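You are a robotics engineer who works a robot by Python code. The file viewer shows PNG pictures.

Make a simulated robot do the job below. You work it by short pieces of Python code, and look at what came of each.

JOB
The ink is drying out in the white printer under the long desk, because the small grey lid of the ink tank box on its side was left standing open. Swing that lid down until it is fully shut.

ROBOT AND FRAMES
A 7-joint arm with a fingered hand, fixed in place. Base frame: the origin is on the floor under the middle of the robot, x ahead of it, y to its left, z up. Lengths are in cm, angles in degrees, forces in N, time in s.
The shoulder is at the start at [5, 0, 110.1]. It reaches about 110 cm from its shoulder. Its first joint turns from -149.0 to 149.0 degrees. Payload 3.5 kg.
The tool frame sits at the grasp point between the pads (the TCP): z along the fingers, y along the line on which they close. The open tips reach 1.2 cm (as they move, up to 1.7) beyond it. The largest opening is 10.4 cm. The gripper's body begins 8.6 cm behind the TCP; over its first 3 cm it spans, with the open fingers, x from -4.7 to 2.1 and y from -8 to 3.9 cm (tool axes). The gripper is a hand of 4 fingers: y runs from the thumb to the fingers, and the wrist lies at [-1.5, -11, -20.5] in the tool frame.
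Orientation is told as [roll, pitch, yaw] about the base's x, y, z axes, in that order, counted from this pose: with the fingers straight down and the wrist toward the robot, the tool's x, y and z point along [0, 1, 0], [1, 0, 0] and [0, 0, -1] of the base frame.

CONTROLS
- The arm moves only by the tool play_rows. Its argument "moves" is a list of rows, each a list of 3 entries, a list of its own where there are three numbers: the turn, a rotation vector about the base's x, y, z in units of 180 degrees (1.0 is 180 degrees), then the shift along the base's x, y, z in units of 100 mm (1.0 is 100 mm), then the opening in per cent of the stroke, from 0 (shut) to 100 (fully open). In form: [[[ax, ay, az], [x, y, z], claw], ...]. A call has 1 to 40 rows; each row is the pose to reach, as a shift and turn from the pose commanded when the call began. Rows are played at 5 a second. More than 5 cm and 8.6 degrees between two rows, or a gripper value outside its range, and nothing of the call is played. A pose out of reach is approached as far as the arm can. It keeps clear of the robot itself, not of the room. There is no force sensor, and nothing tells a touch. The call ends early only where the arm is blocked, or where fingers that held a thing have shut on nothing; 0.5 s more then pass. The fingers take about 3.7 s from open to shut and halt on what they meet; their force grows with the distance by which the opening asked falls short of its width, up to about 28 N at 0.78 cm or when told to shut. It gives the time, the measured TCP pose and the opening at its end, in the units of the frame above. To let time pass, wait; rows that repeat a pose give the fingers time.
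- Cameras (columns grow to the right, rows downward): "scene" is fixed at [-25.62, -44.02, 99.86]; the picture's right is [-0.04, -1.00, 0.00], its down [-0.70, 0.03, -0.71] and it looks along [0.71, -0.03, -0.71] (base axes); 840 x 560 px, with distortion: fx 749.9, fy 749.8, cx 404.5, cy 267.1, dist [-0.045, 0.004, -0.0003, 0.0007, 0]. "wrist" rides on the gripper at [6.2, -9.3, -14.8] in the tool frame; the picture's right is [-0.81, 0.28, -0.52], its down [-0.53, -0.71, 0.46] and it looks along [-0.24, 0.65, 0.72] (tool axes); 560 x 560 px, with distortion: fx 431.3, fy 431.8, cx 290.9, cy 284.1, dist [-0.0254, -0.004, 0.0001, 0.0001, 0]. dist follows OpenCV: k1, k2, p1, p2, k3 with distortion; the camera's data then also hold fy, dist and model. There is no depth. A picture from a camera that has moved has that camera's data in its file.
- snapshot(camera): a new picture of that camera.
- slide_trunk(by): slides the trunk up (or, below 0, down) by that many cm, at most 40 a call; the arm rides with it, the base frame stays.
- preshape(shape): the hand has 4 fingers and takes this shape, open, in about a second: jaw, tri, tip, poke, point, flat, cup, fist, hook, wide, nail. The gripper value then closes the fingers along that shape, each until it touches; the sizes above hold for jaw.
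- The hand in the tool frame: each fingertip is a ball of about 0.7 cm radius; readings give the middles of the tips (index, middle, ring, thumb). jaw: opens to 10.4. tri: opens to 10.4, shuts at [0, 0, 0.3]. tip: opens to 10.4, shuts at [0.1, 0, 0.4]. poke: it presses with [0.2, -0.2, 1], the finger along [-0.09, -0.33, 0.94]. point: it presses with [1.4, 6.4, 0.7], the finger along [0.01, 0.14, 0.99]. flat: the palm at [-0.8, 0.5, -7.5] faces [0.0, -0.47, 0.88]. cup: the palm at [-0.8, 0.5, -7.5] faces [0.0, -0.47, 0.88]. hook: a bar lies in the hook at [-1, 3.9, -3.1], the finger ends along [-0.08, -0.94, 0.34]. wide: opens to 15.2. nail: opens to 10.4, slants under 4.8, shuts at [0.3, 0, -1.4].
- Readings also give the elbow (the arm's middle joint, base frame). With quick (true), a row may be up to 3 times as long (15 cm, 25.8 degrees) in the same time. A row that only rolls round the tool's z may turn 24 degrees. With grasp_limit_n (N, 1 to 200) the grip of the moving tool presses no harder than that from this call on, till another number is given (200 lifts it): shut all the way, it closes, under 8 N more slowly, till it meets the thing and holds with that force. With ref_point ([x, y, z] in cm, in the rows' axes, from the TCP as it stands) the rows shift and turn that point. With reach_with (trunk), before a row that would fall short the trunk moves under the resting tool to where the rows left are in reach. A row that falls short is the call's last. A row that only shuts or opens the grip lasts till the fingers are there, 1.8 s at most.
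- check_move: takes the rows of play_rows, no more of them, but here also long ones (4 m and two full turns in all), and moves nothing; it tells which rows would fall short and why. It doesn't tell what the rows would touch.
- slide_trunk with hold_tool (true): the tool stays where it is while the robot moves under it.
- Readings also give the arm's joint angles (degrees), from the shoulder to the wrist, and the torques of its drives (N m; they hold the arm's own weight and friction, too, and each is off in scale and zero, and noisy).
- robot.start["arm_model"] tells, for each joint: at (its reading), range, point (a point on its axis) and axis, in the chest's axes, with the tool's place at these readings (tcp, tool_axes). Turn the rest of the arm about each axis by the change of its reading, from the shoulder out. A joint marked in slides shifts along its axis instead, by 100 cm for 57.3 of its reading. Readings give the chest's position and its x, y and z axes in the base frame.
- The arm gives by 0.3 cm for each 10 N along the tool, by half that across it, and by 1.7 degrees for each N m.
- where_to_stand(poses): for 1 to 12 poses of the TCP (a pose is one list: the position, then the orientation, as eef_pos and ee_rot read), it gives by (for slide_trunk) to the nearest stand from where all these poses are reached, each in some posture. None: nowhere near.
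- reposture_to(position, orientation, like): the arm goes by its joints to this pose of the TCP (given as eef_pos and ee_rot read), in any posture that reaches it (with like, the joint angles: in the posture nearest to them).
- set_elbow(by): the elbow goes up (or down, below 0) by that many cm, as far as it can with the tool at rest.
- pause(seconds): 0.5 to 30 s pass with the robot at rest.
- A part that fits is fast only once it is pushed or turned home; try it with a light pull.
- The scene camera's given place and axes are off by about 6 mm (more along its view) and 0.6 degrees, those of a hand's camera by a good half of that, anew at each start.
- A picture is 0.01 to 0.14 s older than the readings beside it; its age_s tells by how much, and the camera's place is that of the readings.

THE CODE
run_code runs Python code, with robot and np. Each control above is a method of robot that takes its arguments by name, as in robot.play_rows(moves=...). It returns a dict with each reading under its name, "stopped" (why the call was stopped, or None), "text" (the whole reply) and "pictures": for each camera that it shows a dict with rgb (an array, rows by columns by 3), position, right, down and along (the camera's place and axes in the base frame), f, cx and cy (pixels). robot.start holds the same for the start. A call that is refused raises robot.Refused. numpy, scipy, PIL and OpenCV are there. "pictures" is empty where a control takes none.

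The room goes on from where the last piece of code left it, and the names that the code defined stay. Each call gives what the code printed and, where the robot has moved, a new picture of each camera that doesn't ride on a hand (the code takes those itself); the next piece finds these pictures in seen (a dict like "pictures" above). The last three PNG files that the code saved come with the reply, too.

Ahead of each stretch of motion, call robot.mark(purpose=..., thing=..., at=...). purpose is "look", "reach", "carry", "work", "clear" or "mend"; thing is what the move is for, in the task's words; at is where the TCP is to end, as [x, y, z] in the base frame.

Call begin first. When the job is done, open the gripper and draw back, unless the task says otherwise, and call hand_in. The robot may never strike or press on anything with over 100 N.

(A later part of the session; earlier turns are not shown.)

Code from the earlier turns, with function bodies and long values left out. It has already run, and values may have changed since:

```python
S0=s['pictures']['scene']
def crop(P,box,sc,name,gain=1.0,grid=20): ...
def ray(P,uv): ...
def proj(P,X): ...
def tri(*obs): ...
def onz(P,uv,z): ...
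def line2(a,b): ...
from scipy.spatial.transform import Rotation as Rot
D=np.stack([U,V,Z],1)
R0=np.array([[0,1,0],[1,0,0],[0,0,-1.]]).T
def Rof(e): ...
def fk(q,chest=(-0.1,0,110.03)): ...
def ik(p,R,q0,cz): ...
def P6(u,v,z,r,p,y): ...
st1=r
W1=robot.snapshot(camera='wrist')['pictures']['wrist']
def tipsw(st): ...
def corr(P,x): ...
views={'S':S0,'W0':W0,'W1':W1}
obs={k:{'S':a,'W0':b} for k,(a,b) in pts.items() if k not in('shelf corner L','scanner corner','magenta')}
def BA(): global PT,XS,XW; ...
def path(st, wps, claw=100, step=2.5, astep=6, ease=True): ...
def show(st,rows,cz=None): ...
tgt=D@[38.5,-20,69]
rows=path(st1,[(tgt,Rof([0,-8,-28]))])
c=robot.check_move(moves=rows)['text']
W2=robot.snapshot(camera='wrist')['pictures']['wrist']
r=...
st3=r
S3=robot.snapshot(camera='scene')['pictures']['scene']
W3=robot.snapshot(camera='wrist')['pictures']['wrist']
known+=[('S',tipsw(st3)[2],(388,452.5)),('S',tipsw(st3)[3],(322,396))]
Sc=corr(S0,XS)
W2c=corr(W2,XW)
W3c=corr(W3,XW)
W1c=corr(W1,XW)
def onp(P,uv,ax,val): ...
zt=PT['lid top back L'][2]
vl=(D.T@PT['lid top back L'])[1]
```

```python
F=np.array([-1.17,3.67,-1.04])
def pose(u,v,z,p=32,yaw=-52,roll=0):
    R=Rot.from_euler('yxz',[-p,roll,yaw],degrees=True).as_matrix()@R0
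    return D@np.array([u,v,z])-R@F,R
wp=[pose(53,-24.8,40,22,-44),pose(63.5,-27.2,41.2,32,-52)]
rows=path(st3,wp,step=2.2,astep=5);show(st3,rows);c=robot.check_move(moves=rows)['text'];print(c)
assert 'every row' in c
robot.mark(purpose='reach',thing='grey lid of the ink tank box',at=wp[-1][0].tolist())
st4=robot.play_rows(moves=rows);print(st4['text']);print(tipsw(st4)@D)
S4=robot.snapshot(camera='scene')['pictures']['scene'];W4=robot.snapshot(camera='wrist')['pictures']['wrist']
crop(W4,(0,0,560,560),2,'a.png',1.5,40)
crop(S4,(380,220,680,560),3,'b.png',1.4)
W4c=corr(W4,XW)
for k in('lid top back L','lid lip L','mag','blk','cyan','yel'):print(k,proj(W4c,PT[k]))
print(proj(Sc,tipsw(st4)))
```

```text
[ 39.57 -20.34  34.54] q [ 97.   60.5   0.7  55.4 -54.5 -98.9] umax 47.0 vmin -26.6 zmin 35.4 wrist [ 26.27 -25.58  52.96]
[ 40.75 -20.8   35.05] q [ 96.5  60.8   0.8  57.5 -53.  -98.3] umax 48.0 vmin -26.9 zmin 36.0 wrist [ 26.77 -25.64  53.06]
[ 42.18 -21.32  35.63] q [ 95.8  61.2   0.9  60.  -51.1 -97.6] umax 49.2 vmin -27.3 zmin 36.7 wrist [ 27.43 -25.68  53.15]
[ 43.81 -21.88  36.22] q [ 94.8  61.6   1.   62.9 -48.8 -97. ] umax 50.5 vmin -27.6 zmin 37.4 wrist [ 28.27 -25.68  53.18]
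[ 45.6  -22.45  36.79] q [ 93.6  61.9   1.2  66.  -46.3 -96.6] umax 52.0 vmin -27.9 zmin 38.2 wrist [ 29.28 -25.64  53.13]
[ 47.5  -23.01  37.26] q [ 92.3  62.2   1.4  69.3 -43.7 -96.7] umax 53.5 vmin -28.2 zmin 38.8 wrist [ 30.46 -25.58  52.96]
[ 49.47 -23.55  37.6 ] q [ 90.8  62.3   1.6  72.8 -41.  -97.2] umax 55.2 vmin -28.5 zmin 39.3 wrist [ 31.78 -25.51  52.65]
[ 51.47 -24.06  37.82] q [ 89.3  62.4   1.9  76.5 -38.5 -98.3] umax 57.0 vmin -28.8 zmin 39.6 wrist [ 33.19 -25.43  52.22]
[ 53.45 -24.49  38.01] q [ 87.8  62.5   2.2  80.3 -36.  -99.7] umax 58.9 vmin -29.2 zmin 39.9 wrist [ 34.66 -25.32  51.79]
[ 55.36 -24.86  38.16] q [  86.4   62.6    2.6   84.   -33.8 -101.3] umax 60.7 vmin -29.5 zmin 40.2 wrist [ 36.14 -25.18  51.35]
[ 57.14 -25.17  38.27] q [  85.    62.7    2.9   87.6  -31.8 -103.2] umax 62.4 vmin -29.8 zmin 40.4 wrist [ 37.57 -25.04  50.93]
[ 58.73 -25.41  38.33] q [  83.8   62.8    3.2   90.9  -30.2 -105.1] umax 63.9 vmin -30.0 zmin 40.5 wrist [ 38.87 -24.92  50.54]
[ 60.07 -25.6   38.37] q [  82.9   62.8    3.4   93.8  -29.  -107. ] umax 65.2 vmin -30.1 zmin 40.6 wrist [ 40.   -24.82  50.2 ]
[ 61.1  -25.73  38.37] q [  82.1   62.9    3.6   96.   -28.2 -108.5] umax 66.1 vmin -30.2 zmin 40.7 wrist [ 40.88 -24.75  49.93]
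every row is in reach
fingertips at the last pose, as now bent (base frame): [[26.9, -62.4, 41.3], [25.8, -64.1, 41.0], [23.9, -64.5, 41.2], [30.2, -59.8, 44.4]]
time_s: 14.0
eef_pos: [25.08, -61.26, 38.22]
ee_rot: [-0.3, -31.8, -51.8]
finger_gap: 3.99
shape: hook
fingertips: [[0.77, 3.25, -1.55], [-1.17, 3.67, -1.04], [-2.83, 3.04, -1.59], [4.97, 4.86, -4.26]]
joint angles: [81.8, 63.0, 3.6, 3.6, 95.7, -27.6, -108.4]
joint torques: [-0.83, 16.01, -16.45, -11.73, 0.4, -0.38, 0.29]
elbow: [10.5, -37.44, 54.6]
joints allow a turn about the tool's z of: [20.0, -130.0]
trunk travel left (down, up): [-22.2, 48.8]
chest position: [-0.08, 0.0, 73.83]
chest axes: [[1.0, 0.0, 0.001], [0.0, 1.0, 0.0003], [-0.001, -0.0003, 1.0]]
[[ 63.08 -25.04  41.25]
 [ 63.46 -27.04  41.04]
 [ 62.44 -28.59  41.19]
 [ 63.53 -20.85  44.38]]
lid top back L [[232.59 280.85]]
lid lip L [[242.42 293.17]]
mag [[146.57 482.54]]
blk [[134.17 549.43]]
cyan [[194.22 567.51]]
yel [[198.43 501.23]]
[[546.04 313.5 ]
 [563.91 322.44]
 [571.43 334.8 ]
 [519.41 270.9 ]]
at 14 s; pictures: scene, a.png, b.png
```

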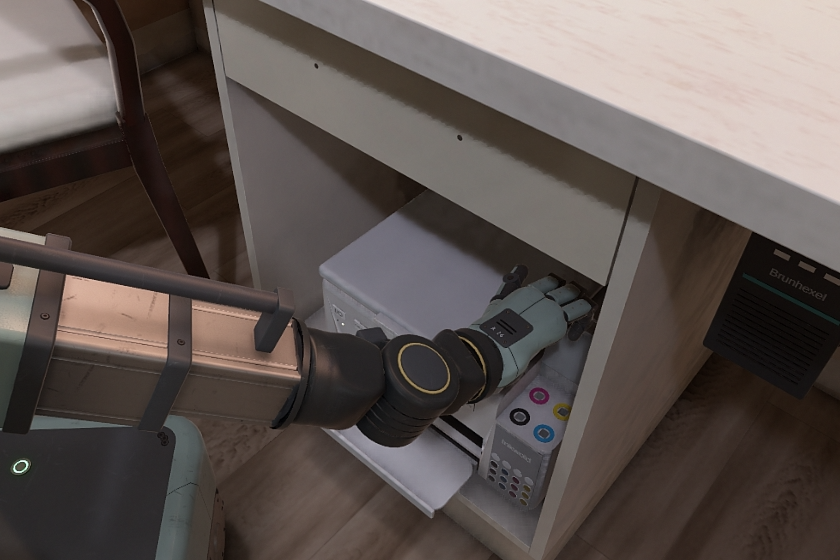

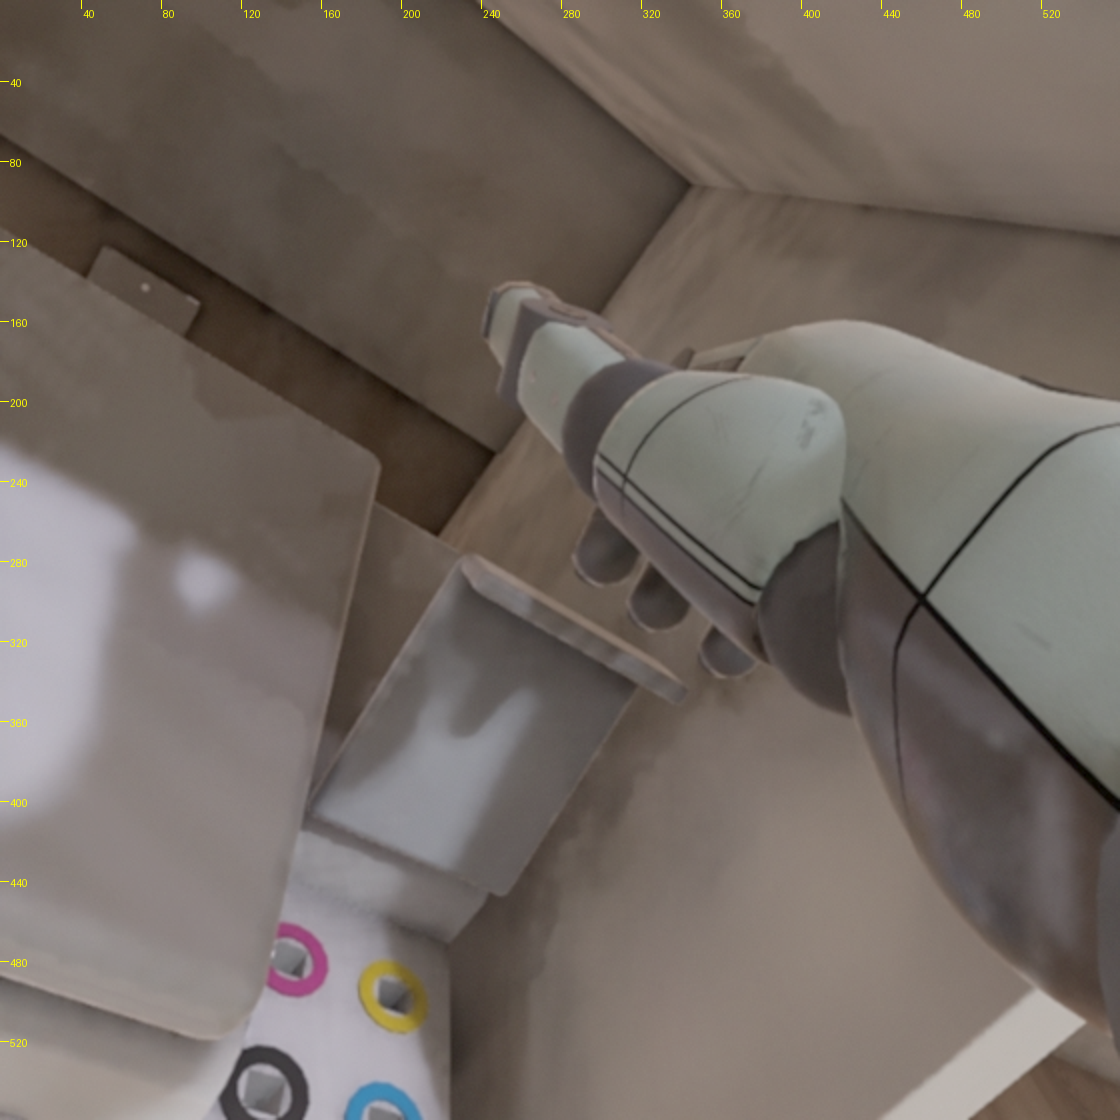

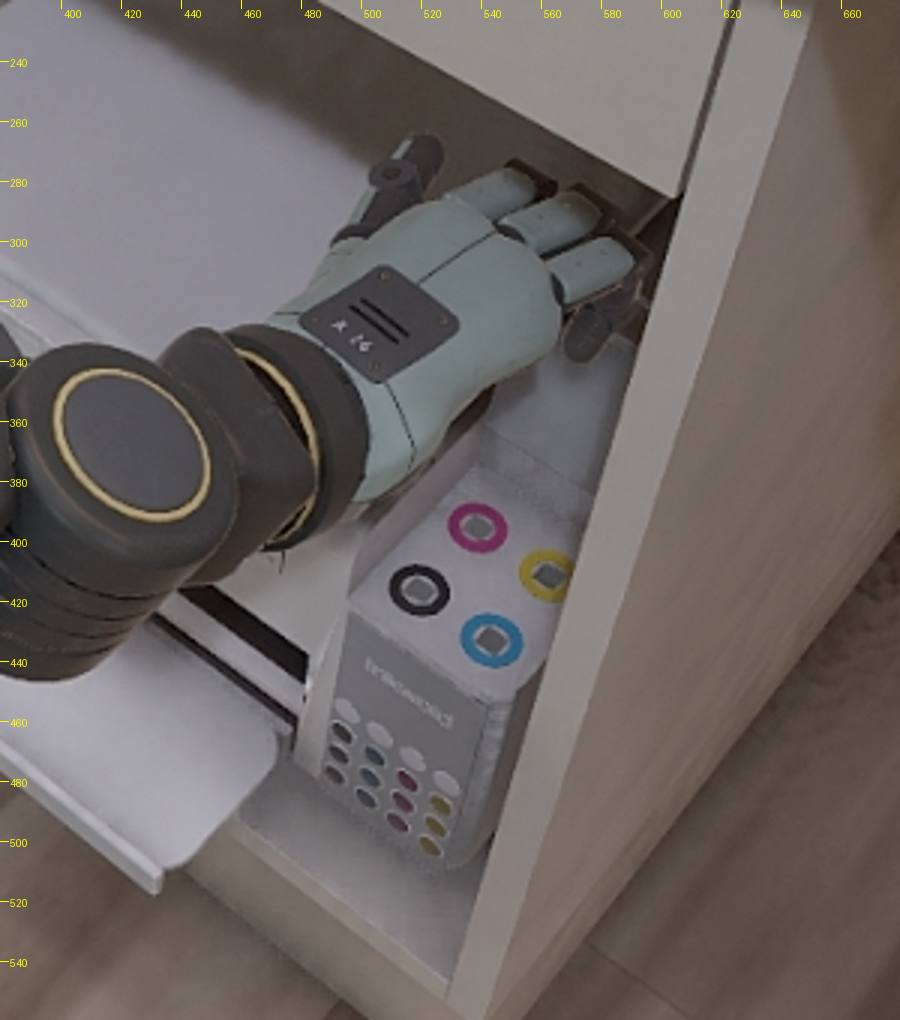

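```python
print('hinge L',onp(W4c,(153,408),1,-24.05),'R',onp(W4c,(252,446),1,-31),'lipR',onp(W4c,(344,344),1,-31))
print('hinge line',[D.T@p for p in line2((W4c,(153,410),(250,446)),(Sc,(543,364),(577,384)))])
print('scanner edge',[D.T@p for p in line2((W4c,(188,235),(135,480)),(Sc,(500,385),(598,290)))])
wp=[pose(69,-27.5,40.6),pose(71.3,-27.6,38.8),pose(71.3,-27.6,35.7)]
rows=path(st4,wp,step=1.6,astep=5);show(st4,rows);c=robot.check_move(moves=rows)['text'];print(c)
assert 'every row' in c
robot.mark(purpose='reach',thing='grey lid of the ink tank box',at=wp[-1][0].tolist())
st5=robot.play_rows(moves=rows);print(st5['text']);print(tipsw(st5)@D)
S5=robot.snapshot(camera='scene')['pictures']['scene'];W5=robot.snapshot(camera='wrist')['pictures']['wrist']
crop(W5,(0,0,560,560),2,'a.png',1.5,40)
crop(S5,(380,220,680,560),3,'b.png',1.4)
```

```text
hinge L [ 66.97 -24.05  28.82] R [ 67.12 -31.    28.99] lipR [ 66.78 -31.    38.43]
hinge line [array([ 66.2 , -23.89,  29.33]), array([ 66.28, -30.36,  29.62])]
scanner edge [array([ 95.04, -23.42,  29.7 ]), array([ 59.91, -23.2 ,  30.91])]
[ 61.88 -25.66  38.21] q [  81.5   63.1    3.8   95.8  -27.4 -108.2] umax 66.9 vmin -30.1 zmin 40.5 wrist [ 41.69 -24.66  49.83]
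[ 62.96 -25.76  38.17] q [  80.8   63.5    4.    95.5  -26.9 -107.4] umax 68.0 vmin -30.3 zmin 40.4 wrist [ 42.76 -24.77  49.77]
[ 64.21 -25.86  38.09] q [  80.1   63.9    4.3   95.3  -26.2 -106.7] umax 69.2 vmin -30.4 zmin 40.4 wrist [ 44.   -24.88  49.66]
[ 65.51 -25.96  37.94] q [  79.3   64.2    4.6   95.1  -25.5 -106.1] umax 70.5 vmin -30.5 zmin 40.2 wrist [ 45.29 -24.98  49.5 ]
[ 66.8  -26.04  37.73] q [  78.6   64.5    4.9   94.9  -24.8 -105.5] umax 71.8 vmin -30.5 zmin 40.0 wrist [ 46.58 -25.07  49.28]
[ 68.25 -26.1   36.95] q [  77.8   64.4    5.4   95.8  -24.1 -106.1] umax 73.3 vmin -30.6 zmin 39.2 wrist [ 48.03 -25.13  48.51]
[ 68.9  -26.13  35.89] q [  77.4   63.7    5.6   97.5  -23.9 -107.8] umax 73.9 vmin -30.6 zmin 38.2 wrist [ 48.68 -25.15  47.45]
[ 68.9  -26.13  34.81] q [  77.4   62.8    5.8   99.6  -24.  -110.1] umax 73.9 vmin -30.6 zmin 37.1 wrist [ 48.68 -25.15  46.36]
[ 68.9  -26.13  33.73] q [  77.4   61.9    5.9  101.6  -24.2 -112.3] umax 73.9 vmin -30.6 zmin 36.0 wrist [ 48.68 -25.15  45.29]
[ 68.9  -26.13  32.87] q [  77.4   61.1    6.   103.1  -24.3 -114. ] umax 73.9 vmin -30.6 zmin 35.2 wrist [ 48.68 -25.15  44.43]
every row is in reach
fingertips at the last pose, as now bent (base frame): [[32.0, -68.3, 36.0], [30.9, -70.0, 35.7], [29.1, -70.4, 35.9], [35.3, -65.7, 39.0]]
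time_s: 16.6
eef_pos: [30.18, -67.28, 32.85]
ee_rot: [0.2, -32.1, -52.2]
finger_gap: 3.99
shape: hook
fingertips: [[0.77, 3.25, -1.55], [-1.17, 3.67, -1.04], [-2.83, 3.04, -1.59], [4.97, 4.86, -4.26]]
joint angles: [77.6, 61.2, 6.0, 6.0, 103.1, -24.4, -113.9]
joint torques: [-0.6, 17.86, -18.11, -12.63, 0.19, -0.46, 0.36]
elbow: [14.65, -43.92, 49.44]
joints allow a turn about the tool's z of: [20.0, -140.0]
trunk travel left (down, up): [-22.2, 48.8]
chest position: [-0.08, -0.01, 73.83]
chest axes: [[1.0, 0.0, 0.0009], [0.0, 1.0, 0.0004], [-0.0009, -0.0004, 1.0]]
[[ 70.92 -25.72  35.89]
 [ 71.31 -27.72  35.68]
 [ 70.28 -29.26  35.8 ]
 [ 71.37 -21.55  39.06]]
at 17 s; pictures: scene, a.png, b.png
```

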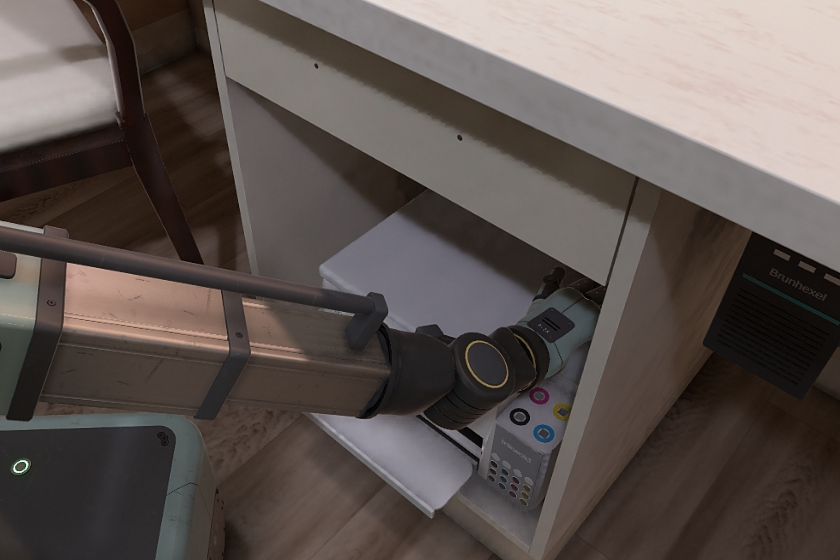

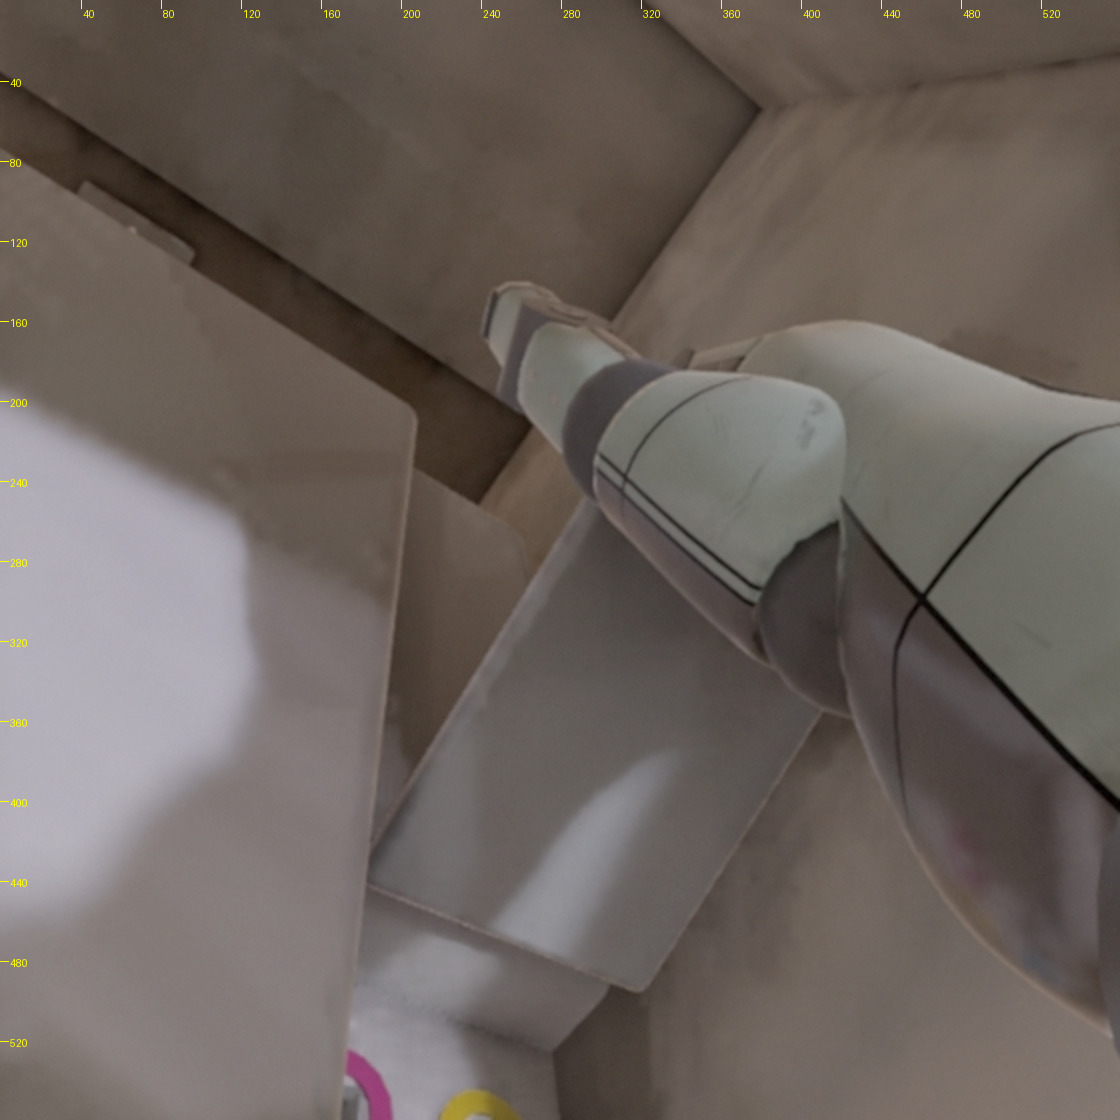

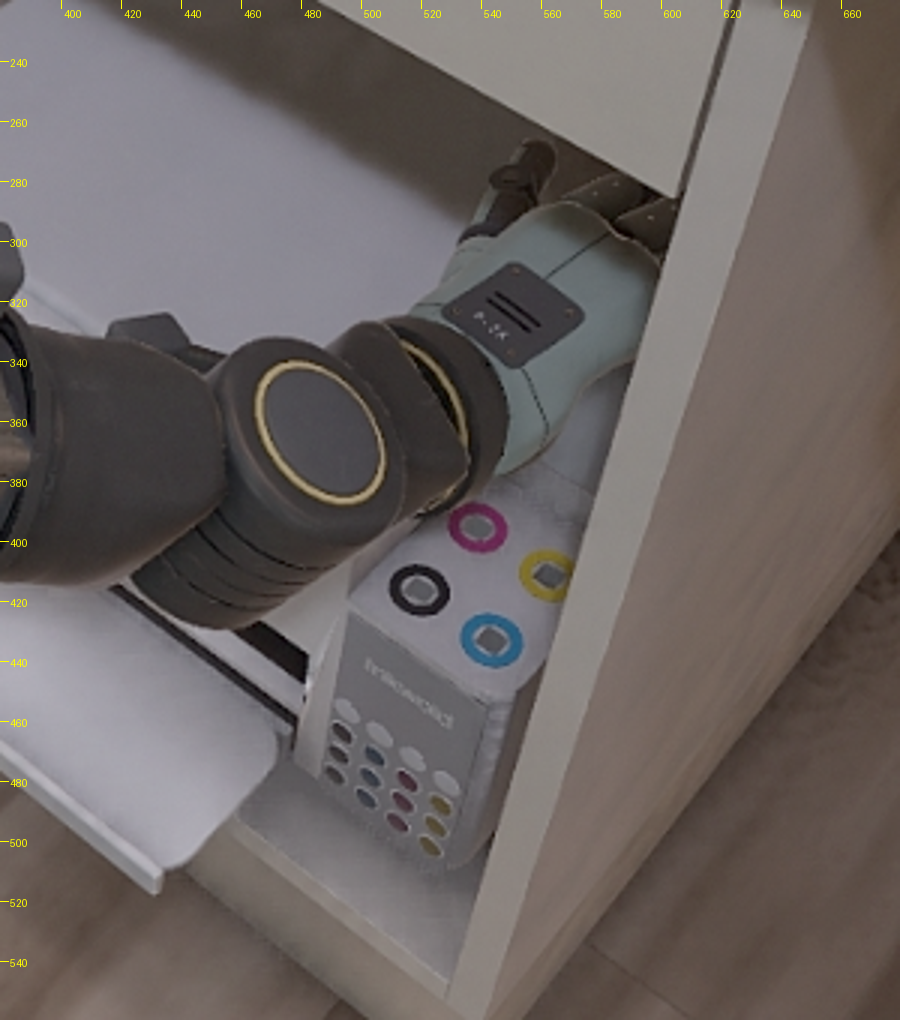

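```python
HU,HZ=67.1,28.75
wp=[]
for th in (95,80,65,50,35,20,8,0):
    a=np.radians(th);s=1-th/104
    rr=7.3-0.4*s;off=0.9+0.6*np.sin(a)
    wp.append(pose(HU-rr*np.cos(a)+off*np.sin(a),-27.6,HZ+rr*np.sin(a)+off*np.cos(a),32-8*s,-52+3*s,5*s))
rows=path(st5,wp,step=1.0,astep=4);show(st5,rows);c=robot.check_move(moves=rows)['text'];print(c)
assert 'every row' in c
robot.mark(purpose='work',thing='grey lid of the ink tank box',at=wp[-1][0].tolist())
st6=robot.play_rows(moves=rows);print(st6['text']);print(tipsw(st6)@D)
S6=robot.snapshot(camera='scene')['pictures']['scene'];W6=robot.snapshot(camera='wrist')['pictures']['wrist']
crop(W6,(0,0,560,560),2,'a.png',1.5,40)
crop(S6,(440,300,640,540),5,'b.png',1.4)
```

```text
[ 68.47 -26.2   32.89] q [  77.8   61.     6.   103.   -24.7 -113.8] umax 73.5 vmin -30.7 zmin 35.2 wrist [ 48.25 -25.25  44.45]
[ 67.92 -26.16  32.94] q [  78.1   60.9    5.8  102.4  -25.  -113.4] umax 73.0 vmin -30.7 zmin 35.2 wrist [ 47.74 -25.27  44.57]
[ 67.28 -26.13  33.01] q [  78.5   60.8    5.7  101.5  -25.4 -112.8] umax 72.3 vmin -30.7 zmin 35.3 wrist [ 47.14 -25.3   44.73]
[ 66.55 -26.11  33.11] q [  78.9   60.8    5.5  100.4  -25.8 -111.9] umax 71.6 vmin -30.7 zmin 35.3 wrist [ 46.48 -25.36  44.93]
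[ 65.76 -26.1   33.27] q [  79.5   60.8    5.4   98.8  -26.4 -110.4] umax 70.9 vmin -30.8 zmin 35.4 wrist [ 45.77 -25.48  45.24]
[ 64.91 -26.09  33.39] q [  80.1   60.8    5.2   97.   -27.  -108.8] umax 70.1 vmin -30.8 zmin 35.5 wrist [ 45.02 -25.63  45.54]
[ 64.01 -26.08  33.35] q [  80.8   60.6    5.    95.5  -27.7 -107.6] umax 69.2 vmin -30.9 zmin 35.4 wrist [ 44.22 -25.78  45.67]
[ 63.07 -26.07  33.23] q [  81.5   60.4    4.9   94.2  -28.5 -106.6] umax 68.3 vmin -30.9 zmin 35.2 wrist [ 43.39 -25.93  45.72]
[ 62.15 -26.07  33.02] q [  82.2   60.1    4.7   93.1  -29.3 -105.8] umax 67.4 vmin -31.0 zmin 35.0 wrist [ 42.58 -26.09  45.69]
[ 61.25 -26.06  32.63] q [  82.9   59.6    4.6   92.2  -30.1 -105.4] umax 66.5 vmin -31.0 zmin 34.5 wrist [ 41.8  -26.25  45.47]
[ 60.43 -26.05  32.16] q [  83.6   59.1    4.6   91.4  -30.9 -105. ] umax 65.7 vmin -31.1 zmin 34.0 wrist [ 41.09 -26.41  45.18]
[ 59.67 -26.05  31.58] q [  84.2   58.6    4.5   90.8  -31.6 -104.8] umax 65.0 vmin -31.2 zmin 33.4 wrist [ 40.46 -26.57  44.77]
[ 59.04 -26.04  30.95] q [  84.7   58.     4.5   90.3  -32.3 -104.7] umax 64.4 vmin -31.2 zmin 32.7 wrist [ 39.94 -26.73  44.3 ]
[ 58.5  -26.03  30.27] q [  85.2   57.4    4.6   89.9  -32.8 -104.7] umax 63.9 vmin -31.3 zmin 31.9 wrist [ 39.51 -26.88  43.77]
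[ 58.09 -26.03  29.58] q [  85.6   56.9    4.6   89.5  -33.3 -104.7] umax 63.5 vmin -31.3 zmin 31.2 wrist [ 39.21 -27.02  43.23]
[ 57.78 -26.03  28.91] q [  85.9   56.4    4.7   89.2  -33.7 -104.7] umax 63.2 vmin -31.3 zmin 30.5 wrist [ 39.01 -27.16  42.69]
[ 57.57 -26.02  28.3 ] q [  86.1   55.9    4.8   88.9  -34.  -104.6] umax 63.1 vmin -31.4 zmin 29.8 wrist [ 38.89 -27.28  42.19]
[ 57.45 -26.02  27.76] q [  86.2   55.6    4.8   88.6  -34.2 -104.5] umax 63.0 vmin -31.4 zmin 29.3 wrist [ 38.85 -27.38  41.75]
[ 57.37 -26.02  27.32] q [  86.3   55.3    4.9   88.5  -34.3 -104.5] umax 62.9 vmin -31.4 zmin 28.8 wrist [ 38.84 -27.47  41.39]
would fall short: row 15, 16, 17, 18, 19 (row 15: the arm would meet the robot's body; short by 0.7 cm and 1.0 degrees; the last pose is in reach with the trunk moved by -5.0 cm; with reach_with the robot looks for a place from which the rows are in reach)
fingertips at the last pose, as now bent (base frame): [[24.1, -60.4, 30.2], [23.1, -62.0, 29.7], [21.3, -62.6, 29.8], [27.4, -58.1, 33.6]]
Traceback (most recent call last):
  File "code15", line 9, in <module>
    assert 'every row' in c
           ^^^^^^^^^^^^^^^^
AssertionError
at 17 s; pictures: scene
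```

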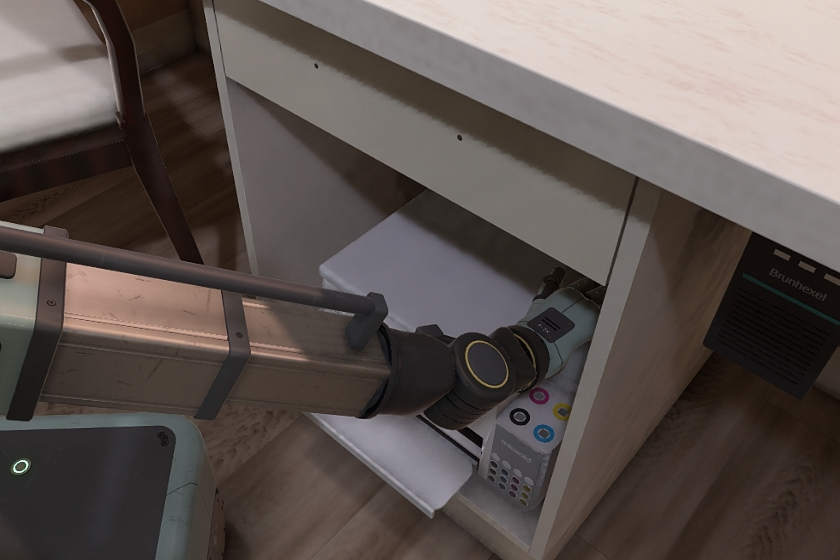

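```python
wp=[]
for th in (95,80,65,50,35,20,8,0):
    a=np.radians(th);s=1-th/104
    rr=7.3-0.4*s;off=0.9+0.6*np.sin(a)
    wp.append(pose(HU-rr*np.cos(a)+off*np.sin(a),-27.5,HZ+rr*np.sin(a)+off*np.cos(a),32-21*s,-52+2*s,4*s))
rows=path(st5,wp,step=1.0,astep=4);show(st5,rows);c=robot.check_move(moves=rows)['text'];print(c)
assert 'every row' in c
robot.mark(purpose='work',thing='grey lid of the ink tank box',at=wp[-1][0].tolist())
st6=robot.play_rows(moves=rows);print(st6['text']);print(tipsw(st6)@D)
S6=robot.snapshot(camera='scene')['pictures']['scene'];W6=robot.snapshot(camera='wrist')['pictures']['wrist']
crop(W6,(0,0,560,560),2,'a.png',1.5,40)
crop(S6,(440,300,640,540),5,'b.png',1.4)
```

```text
[ 68.47 -26.17  32.89] q [  77.7   61.1    5.9  102.6  -24.5 -113.4] umax 73.5 vmin -30.7 zmin 35.2 wrist [ 48.28 -25.22  44.51]
[ 67.92 -26.11  32.95] q [  78.    61.1    5.8  101.3  -24.7 -112.4] umax 73.0 vmin -30.7 zmin 35.2 wrist [ 47.82 -25.2   44.73]
[ 67.28 -26.04  33.04] q [  78.3   61.1    5.7   99.5  -24.8 -110.8] umax 72.4 vmin -30.6 zmin 35.2 wrist [ 47.3  -25.2   45.02]
[ 66.56 -26.    33.15] q [  78.6   61.2    5.5   97.1  -24.9 -108.7] umax 71.7 vmin -30.6 zmin 35.3 wrist [ 46.74 -25.23  45.41]
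[ 65.77 -25.98  33.35] q [  79.1   61.5    5.3   93.5  -25.1 -105.3] umax 71.0 vmin -30.6 zmin 35.4 wrist [ 46.18 -25.32  45.98]
[ 64.92 -25.98  33.52] q [  79.6   61.9    5.1   89.3  -25.5 -101.4] umax 70.3 vmin -30.7 zmin 35.5 wrist [ 45.62 -25.46  46.59]
[ 64.01 -25.97  33.51] q [ 80.1  62.1   5.   85.6 -25.9 -98. ] umax 69.5 vmin -30.8 zmin 35.4 wrist [ 45.02 -25.6   47.03]
[ 63.06 -25.96  33.46] q [ 80.6  62.2   4.8  82.  -26.5 -94.8] umax 68.6 vmin -30.8 zmin 35.2 wrist [ 44.39 -25.74  47.42]
[ 62.12 -25.95  33.34] q [ 81.2  62.3   4.7  78.5 -27.2 -91.7] umax 67.7 vmin -30.9 zmin 35.0 wrist [ 43.79 -25.89  47.74]
[ 61.19 -25.94  33.03] q [ 81.7  62.3   4.6  75.5 -27.9 -89.1] umax 66.9 vmin -30.9 zmin 34.6 wrist [ 43.22 -26.05  47.88]
[ 60.32 -25.93  32.63] q [ 82.2  62.2   4.5  72.6 -28.6 -86.7] umax 66.1 vmin -31.0 zmin 34.1 wrist [ 42.72 -26.21  47.92]
[ 59.51 -25.93  32.12] q [ 82.7  62.    4.4  70.  -29.3 -84.6] umax 65.5 vmin -31.0 zmin 33.5 wrist [ 42.29 -26.38  47.83]
[ 58.82 -25.92  31.54] q [ 83.   61.7   4.4  67.6 -29.9 -82.7] umax 64.9 vmin -31.1 zmin 32.8 wrist [ 41.99 -26.55  47.66]
[ 58.22 -25.92  30.9 ] q [ 83.3  61.5   4.4  65.4 -30.5 -81. ] umax 64.4 vmin -31.2 zmin 32.0 wrist [ 41.77 -26.72  47.4 ]
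[ 57.76 -25.92  30.24] q [ 83.6  61.2   4.5  63.4 -31.  -79.4] umax 64.1 vmin -31.2 zmin 31.3 wrist [ 41.68 -26.88  47.1 ]
[ 57.4  -25.92  29.6 ] q [ 83.7  61.    4.5  61.6 -31.5 -78. ] umax 63.9 vmin -31.2 zmin 30.5 wrist [ 41.68 -27.03  46.77]
[ 57.16 -25.92  28.99] q [ 83.8  60.8   4.6  60.  -31.9 -76.7] umax 63.7 vmin -31.3 zmin 29.8 wrist [ 41.75 -27.16  46.44]
[ 57.01 -25.92  28.46] q [ 83.8  60.6   4.7  58.6 -32.2 -75.5] umax 63.6 vmin -31.3 zmin 29.2 wrist [ 41.88 -27.28  46.14]
[ 56.92 -25.92  28.01] q [ 83.8  60.4   4.8  57.5 -32.5 -74.6] umax 63.6 vmin -31.4 zmin 28.7 wrist [ 42.03 -27.38  45.89]
every row is in reach
fingertips at the last pose, as now bent (base frame): [[24.3, -60.4, 30.3], [23.2, -62.0, 29.6], [21.4, -62.5, 30.0], [28.1, -58.6, 33.4]]
time_s: 21.0
eef_pos: [22.02, -58.55, 28.26]
ee_rot: [3.6, -11.6, -50.6]
finger_gap: 3.98
shape: hook
fingertips: [[0.77, 3.25, -1.55], [-0.96, 3.81, -1.2], [-2.83, 3.04, -1.59], [4.97, 4.86, -4.26]]
joint angles: [83.6, 60.5, 4.7, 4.7, 58.0, -32.0, -75.3]
joint torques: [0.53, 9.13, -13.61, -8.07, -0.78, -0.01, 0.25]
elbow: [9.46, -40.16, 51.17]
joints allow a turn about the tool's z of: [20.0, -140.0]
trunk travel left (down, up): [-22.2, 48.8]
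chest position: [-0.09, 0.04, 73.85]
chest axes: [[1.0, 0.0001, 0.0012], [-0.0001, 1.0, -0.0003], [-0.0012, 0.0003, 1.0]]
[[ 59.89 -25.44  30.48]
 [ 60.36 -27.2   30.14]
 [ 59.37 -29.    30.25]
 [ 61.25 -21.54  33.71]]
at 21 s; pictures: scene, a.png, b.png
```

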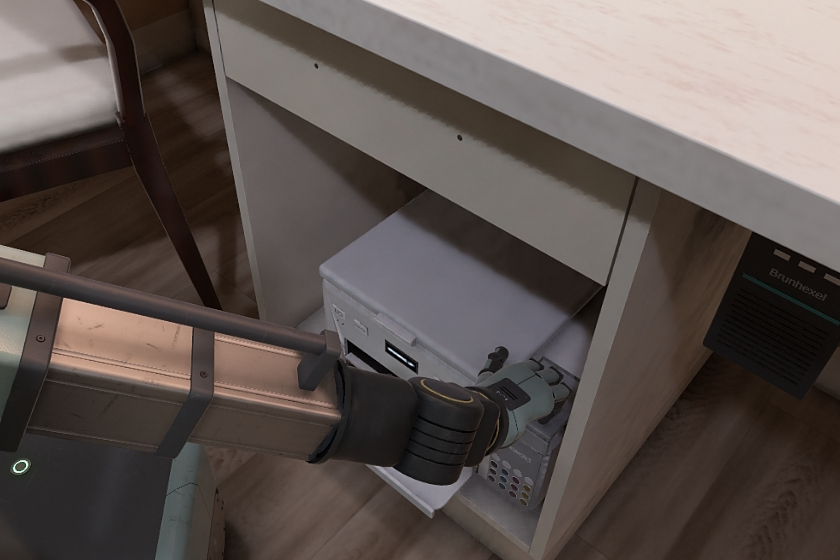

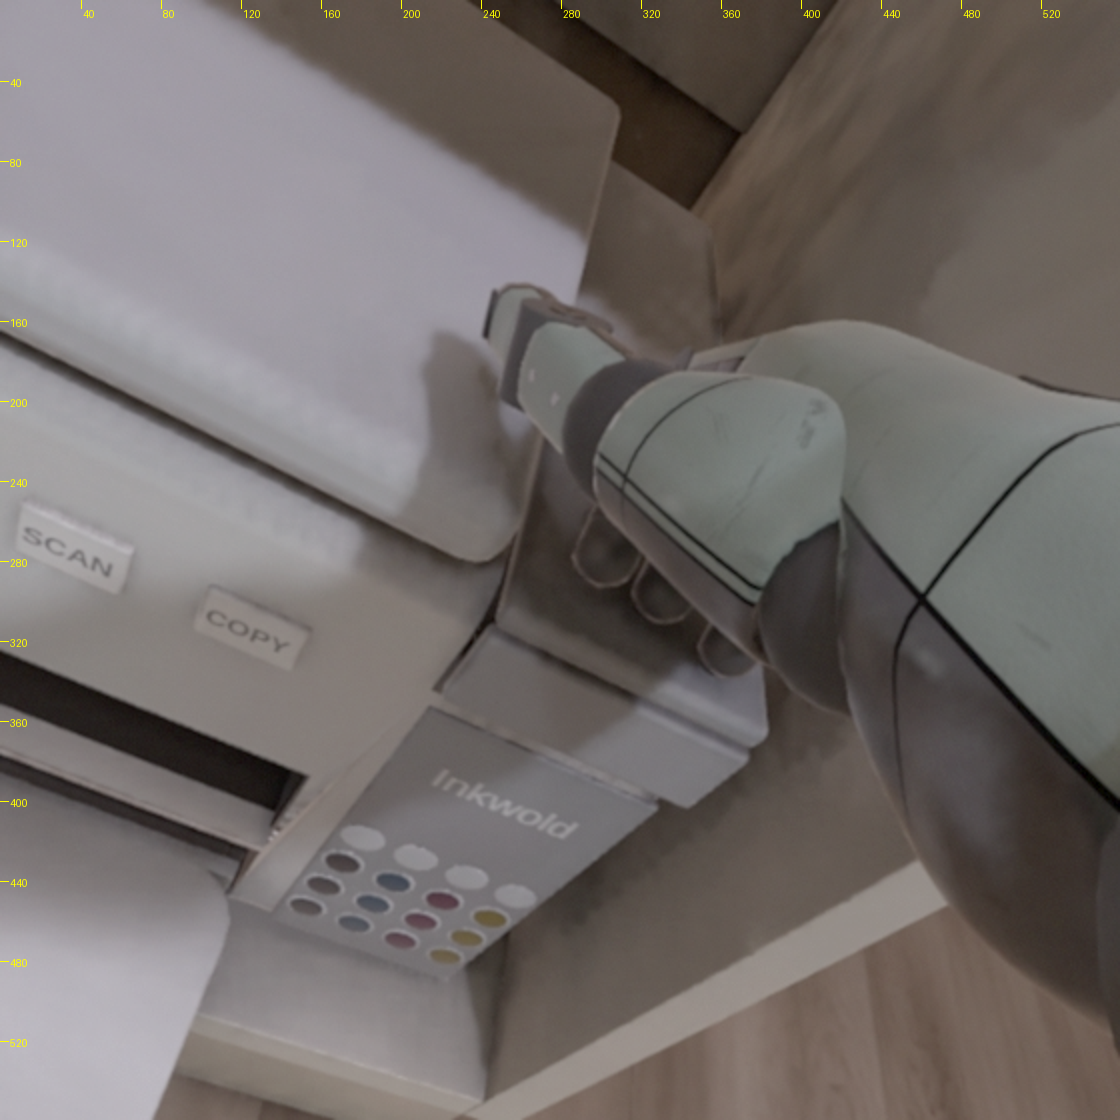

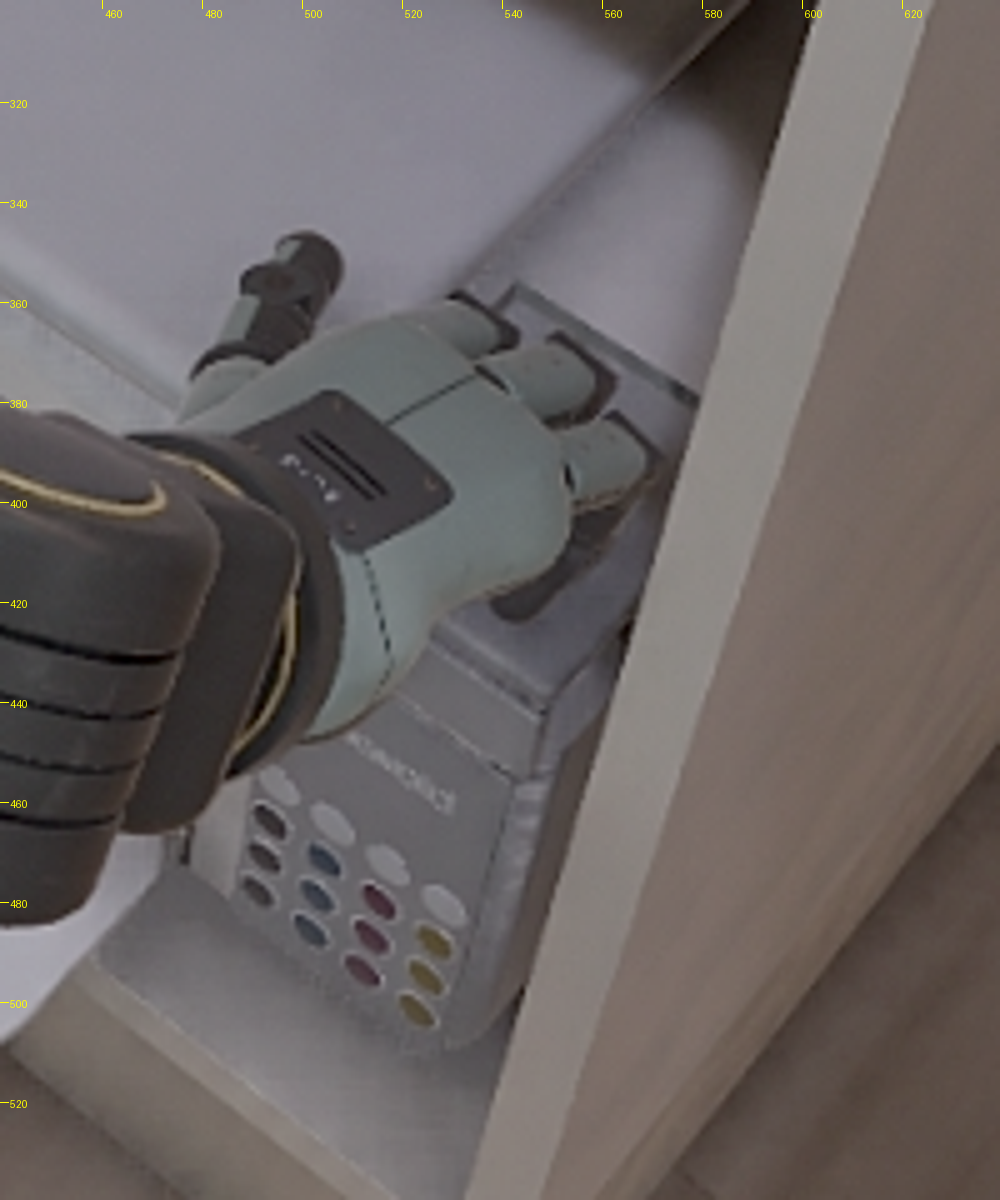

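```python
crop(S6,(325,295,445,385),9,'a.png',1.3)
crop(W6,(190,270,400,430),6,'b.png',1.5)
W6c=corr(W6,XW);W5c=corr(W5,XW)
print('lip bottom L',onp(W6c,(221,347),1,-24.05),'R',onp(W6c,(345,404),1,-31))
print('lid top FL',onp(W6c,(249,303),1,-24.05),'FR',onp(W6c,(384,364),1,-31))
print('lid back L (scene)',onp(Sc,(542,359),1,-24.05))
for k in('dot y3','dot k3','dot m1','tank FL','copy'):print(k,proj(W6c,PT[k]))
```

```text
lip bottom L [ 58.92 -24.05  25.16] R [ 58.33 -31.    25.75]
lid top FL [ 59.67 -24.05  27.9 ] FR [ 58.88 -31.    28.93]
lid back L (scene) [ 66.77 -24.05  29.33]
dot y3 [[226.02 479.45]]
dot k3 [[156.45 455.36]]
dot m1 [[224.91 452.09]]
tank FL [[217.98 353.52]]
copy [[130.77 314.14]]
at 21 s; pictures: a.png, b.png
```

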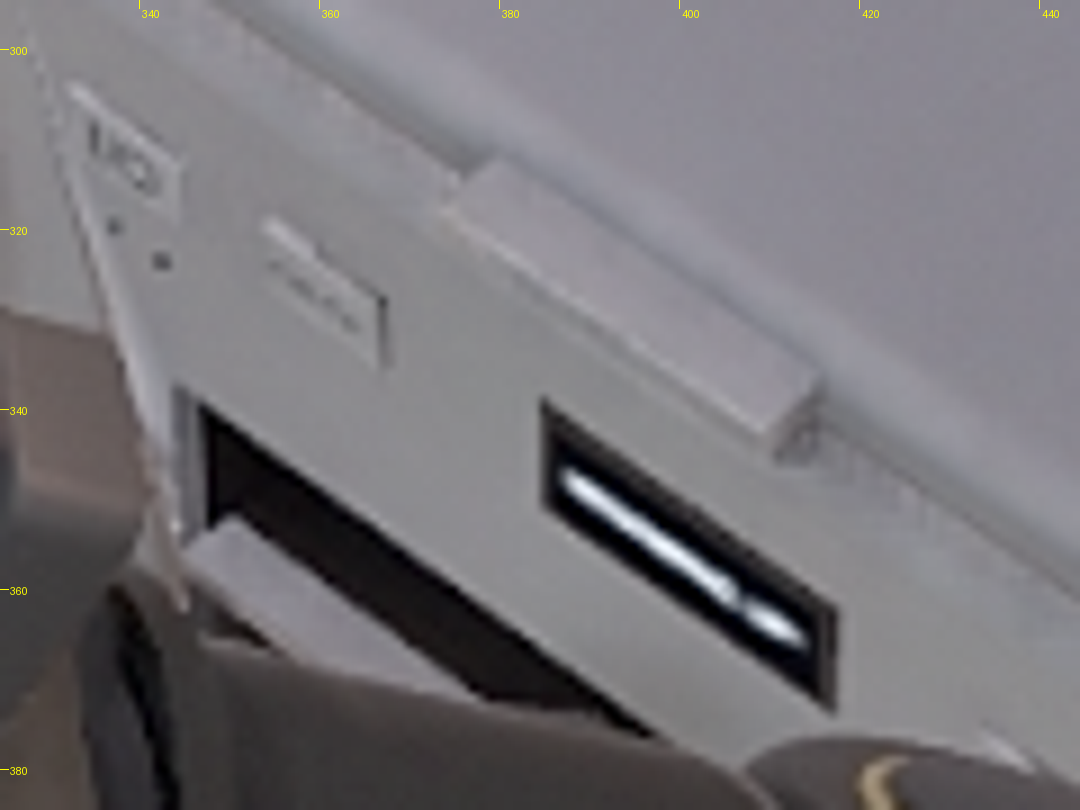

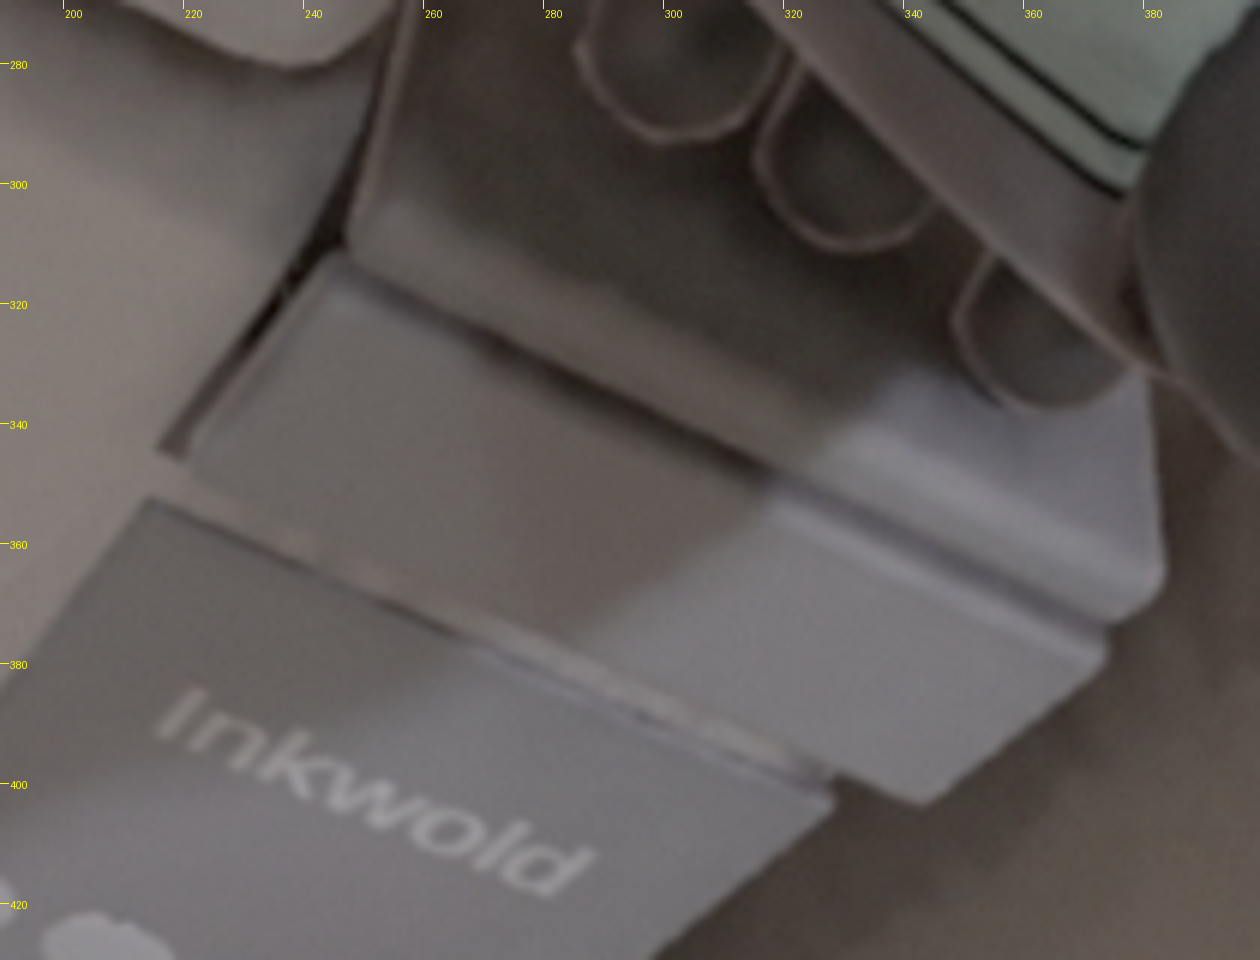

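```python
wp=[pose(59,-27.2,33,11,-50,3),pose(47,-23.5,36,11,-47,0)]
rows=path(st6,wp,step=2.0,astep=5);show(st6,rows);c=robot.check_move(moves=rows)['text'];print(c)
assert 'every row' in c
robot.mark(purpose='clear',thing='grey lid of the ink tank box',at=wp[-1][0].tolist())
st7=robot.play_rows(moves=rows);print(st7['text']);print(tipsw(st7)@D)
S7=robot.snapshot(camera='scene')['pictures']['scene'];W7=robot.snapshot(camera='wrist')['pictures']['wrist']
crop(W7,(0,0,560,560),2,'a.png',1.5,40)
crop(S7,(440,300,640,540),5,'b.png',1.4)
```

```text
[ 56.7  -25.81  29.28] q [ 83.7  61.3   4.5  57.  -32.4 -74.2] umax 63.3 vmin -31.1 zmin 30.0 wrist [ 41.69 -27.08  47.08]
[ 56.24 -25.74  30.57] q [ 83.9  62.3   4.2  55.2 -33.  -72.4] umax 62.9 vmin -31.1 zmin 31.3 wrist [ 41.31 -26.94  48.44]
[ 55.54 -25.62  31.49] q [ 84.2  62.9   4.   54.  -33.5 -71.5] umax 62.2 vmin -30.9 zmin 32.3 wrist [ 40.69 -26.75  49.43]
[ 54.56 -25.41  32.15] q [ 84.6  63.2   3.6  53.4 -33.9 -71.5] umax 61.3 vmin -30.6 zmin 32.9 wrist [ 39.78 -26.48  50.14]
[ 53.3  -25.1   32.76] q [ 85.2  63.3   3.3  53.2 -34.3 -72.1] umax 60.0 vmin -30.3 zmin 33.5 wrist [ 38.58 -26.11  50.81]
[ 51.79 -24.69  33.29] q [ 86.   63.1   2.8  53.5 -34.8 -73.5] umax 58.5 vmin -29.8 zmin 34.1 wrist [ 37.1  -25.66  51.37]
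[ 50.08 -24.19  33.71] q [ 87.   62.7   2.4  54.3 -35.3 -75.6] umax 56.8 vmin -29.2 zmin 34.5 wrist [ 35.41 -25.15  51.8 ]
[ 48.27 -23.65  34.01] q [ 88.1  62.1   1.9  55.4 -35.8 -78.2] umax 55.0 vmin -28.6 zmin 34.9 wrist [ 33.59 -24.6   52.09]
[ 46.49 -23.1   34.18] q [ 89.3  61.3   1.4  56.8 -36.4 -81.2] umax 53.2 vmin -28.0 zmin 35.1 wrist [ 31.79 -24.06  52.25]
[ 44.89 -22.6   34.26] q [ 90.5  60.4   1.1  58.2 -36.9 -84.2] umax 51.6 vmin -27.4 zmin 35.2 wrist [ 30.16 -23.57  52.31]
[ 43.64 -22.21  34.28] q [ 91.5  59.6   0.8  59.4 -37.3 -86.7] umax 50.3 vmin -27.0 zmin 35.2 wrist [ 28.89 -23.2   52.3 ]
every row is in reach
fingertips at the last pose, as now bent (base frame): [[17.6, -48.2, 36.2], [16.7, -49.8, 35.9], [14.9, -50.5, 36.2], [21.5, -46.2, 39.1]]
time_s: 23.9
eef_pos: [15.36, -46.61, 34.19]
ee_rot: [0.6, -10.1, -47.4]
finger_gap: 4.0
shape: hook
fingertips: [[0.77, 3.25, -1.55], [-1.01, 3.64, -1.0], [-2.83, 3.04, -1.59], [4.97, 4.86, -4.26]]
joint angles: [91.2, 59.9, 0.8, 0.8, 57.5, -37.4, -84.2]
joint torques: [-0.49, 13.25, -18.93, -13.12, 0.28, -0.07, 0.35]
elbow: [4.58, -28.49, 57.44]
joints allow a turn about the tool's z of: [20.0, -130.0]
trunk travel left (down, up): [-22.2, 48.8]
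chest position: [-0.09, 0.01, 73.83]
chest axes: [[1.0, 0.0, 0.0011], [0.0, 1.0, 0.0002], [-0.0011, -0.0002, 1.0]]
[[ 46.77 -21.47  36.29]
 [ 47.18 -23.26  35.8 ]
 [ 46.42 -25.05  36.26]
 [ 48.05 -17.34  39.29]]
at 24 s; pictures: scene, a.png, b.png
```

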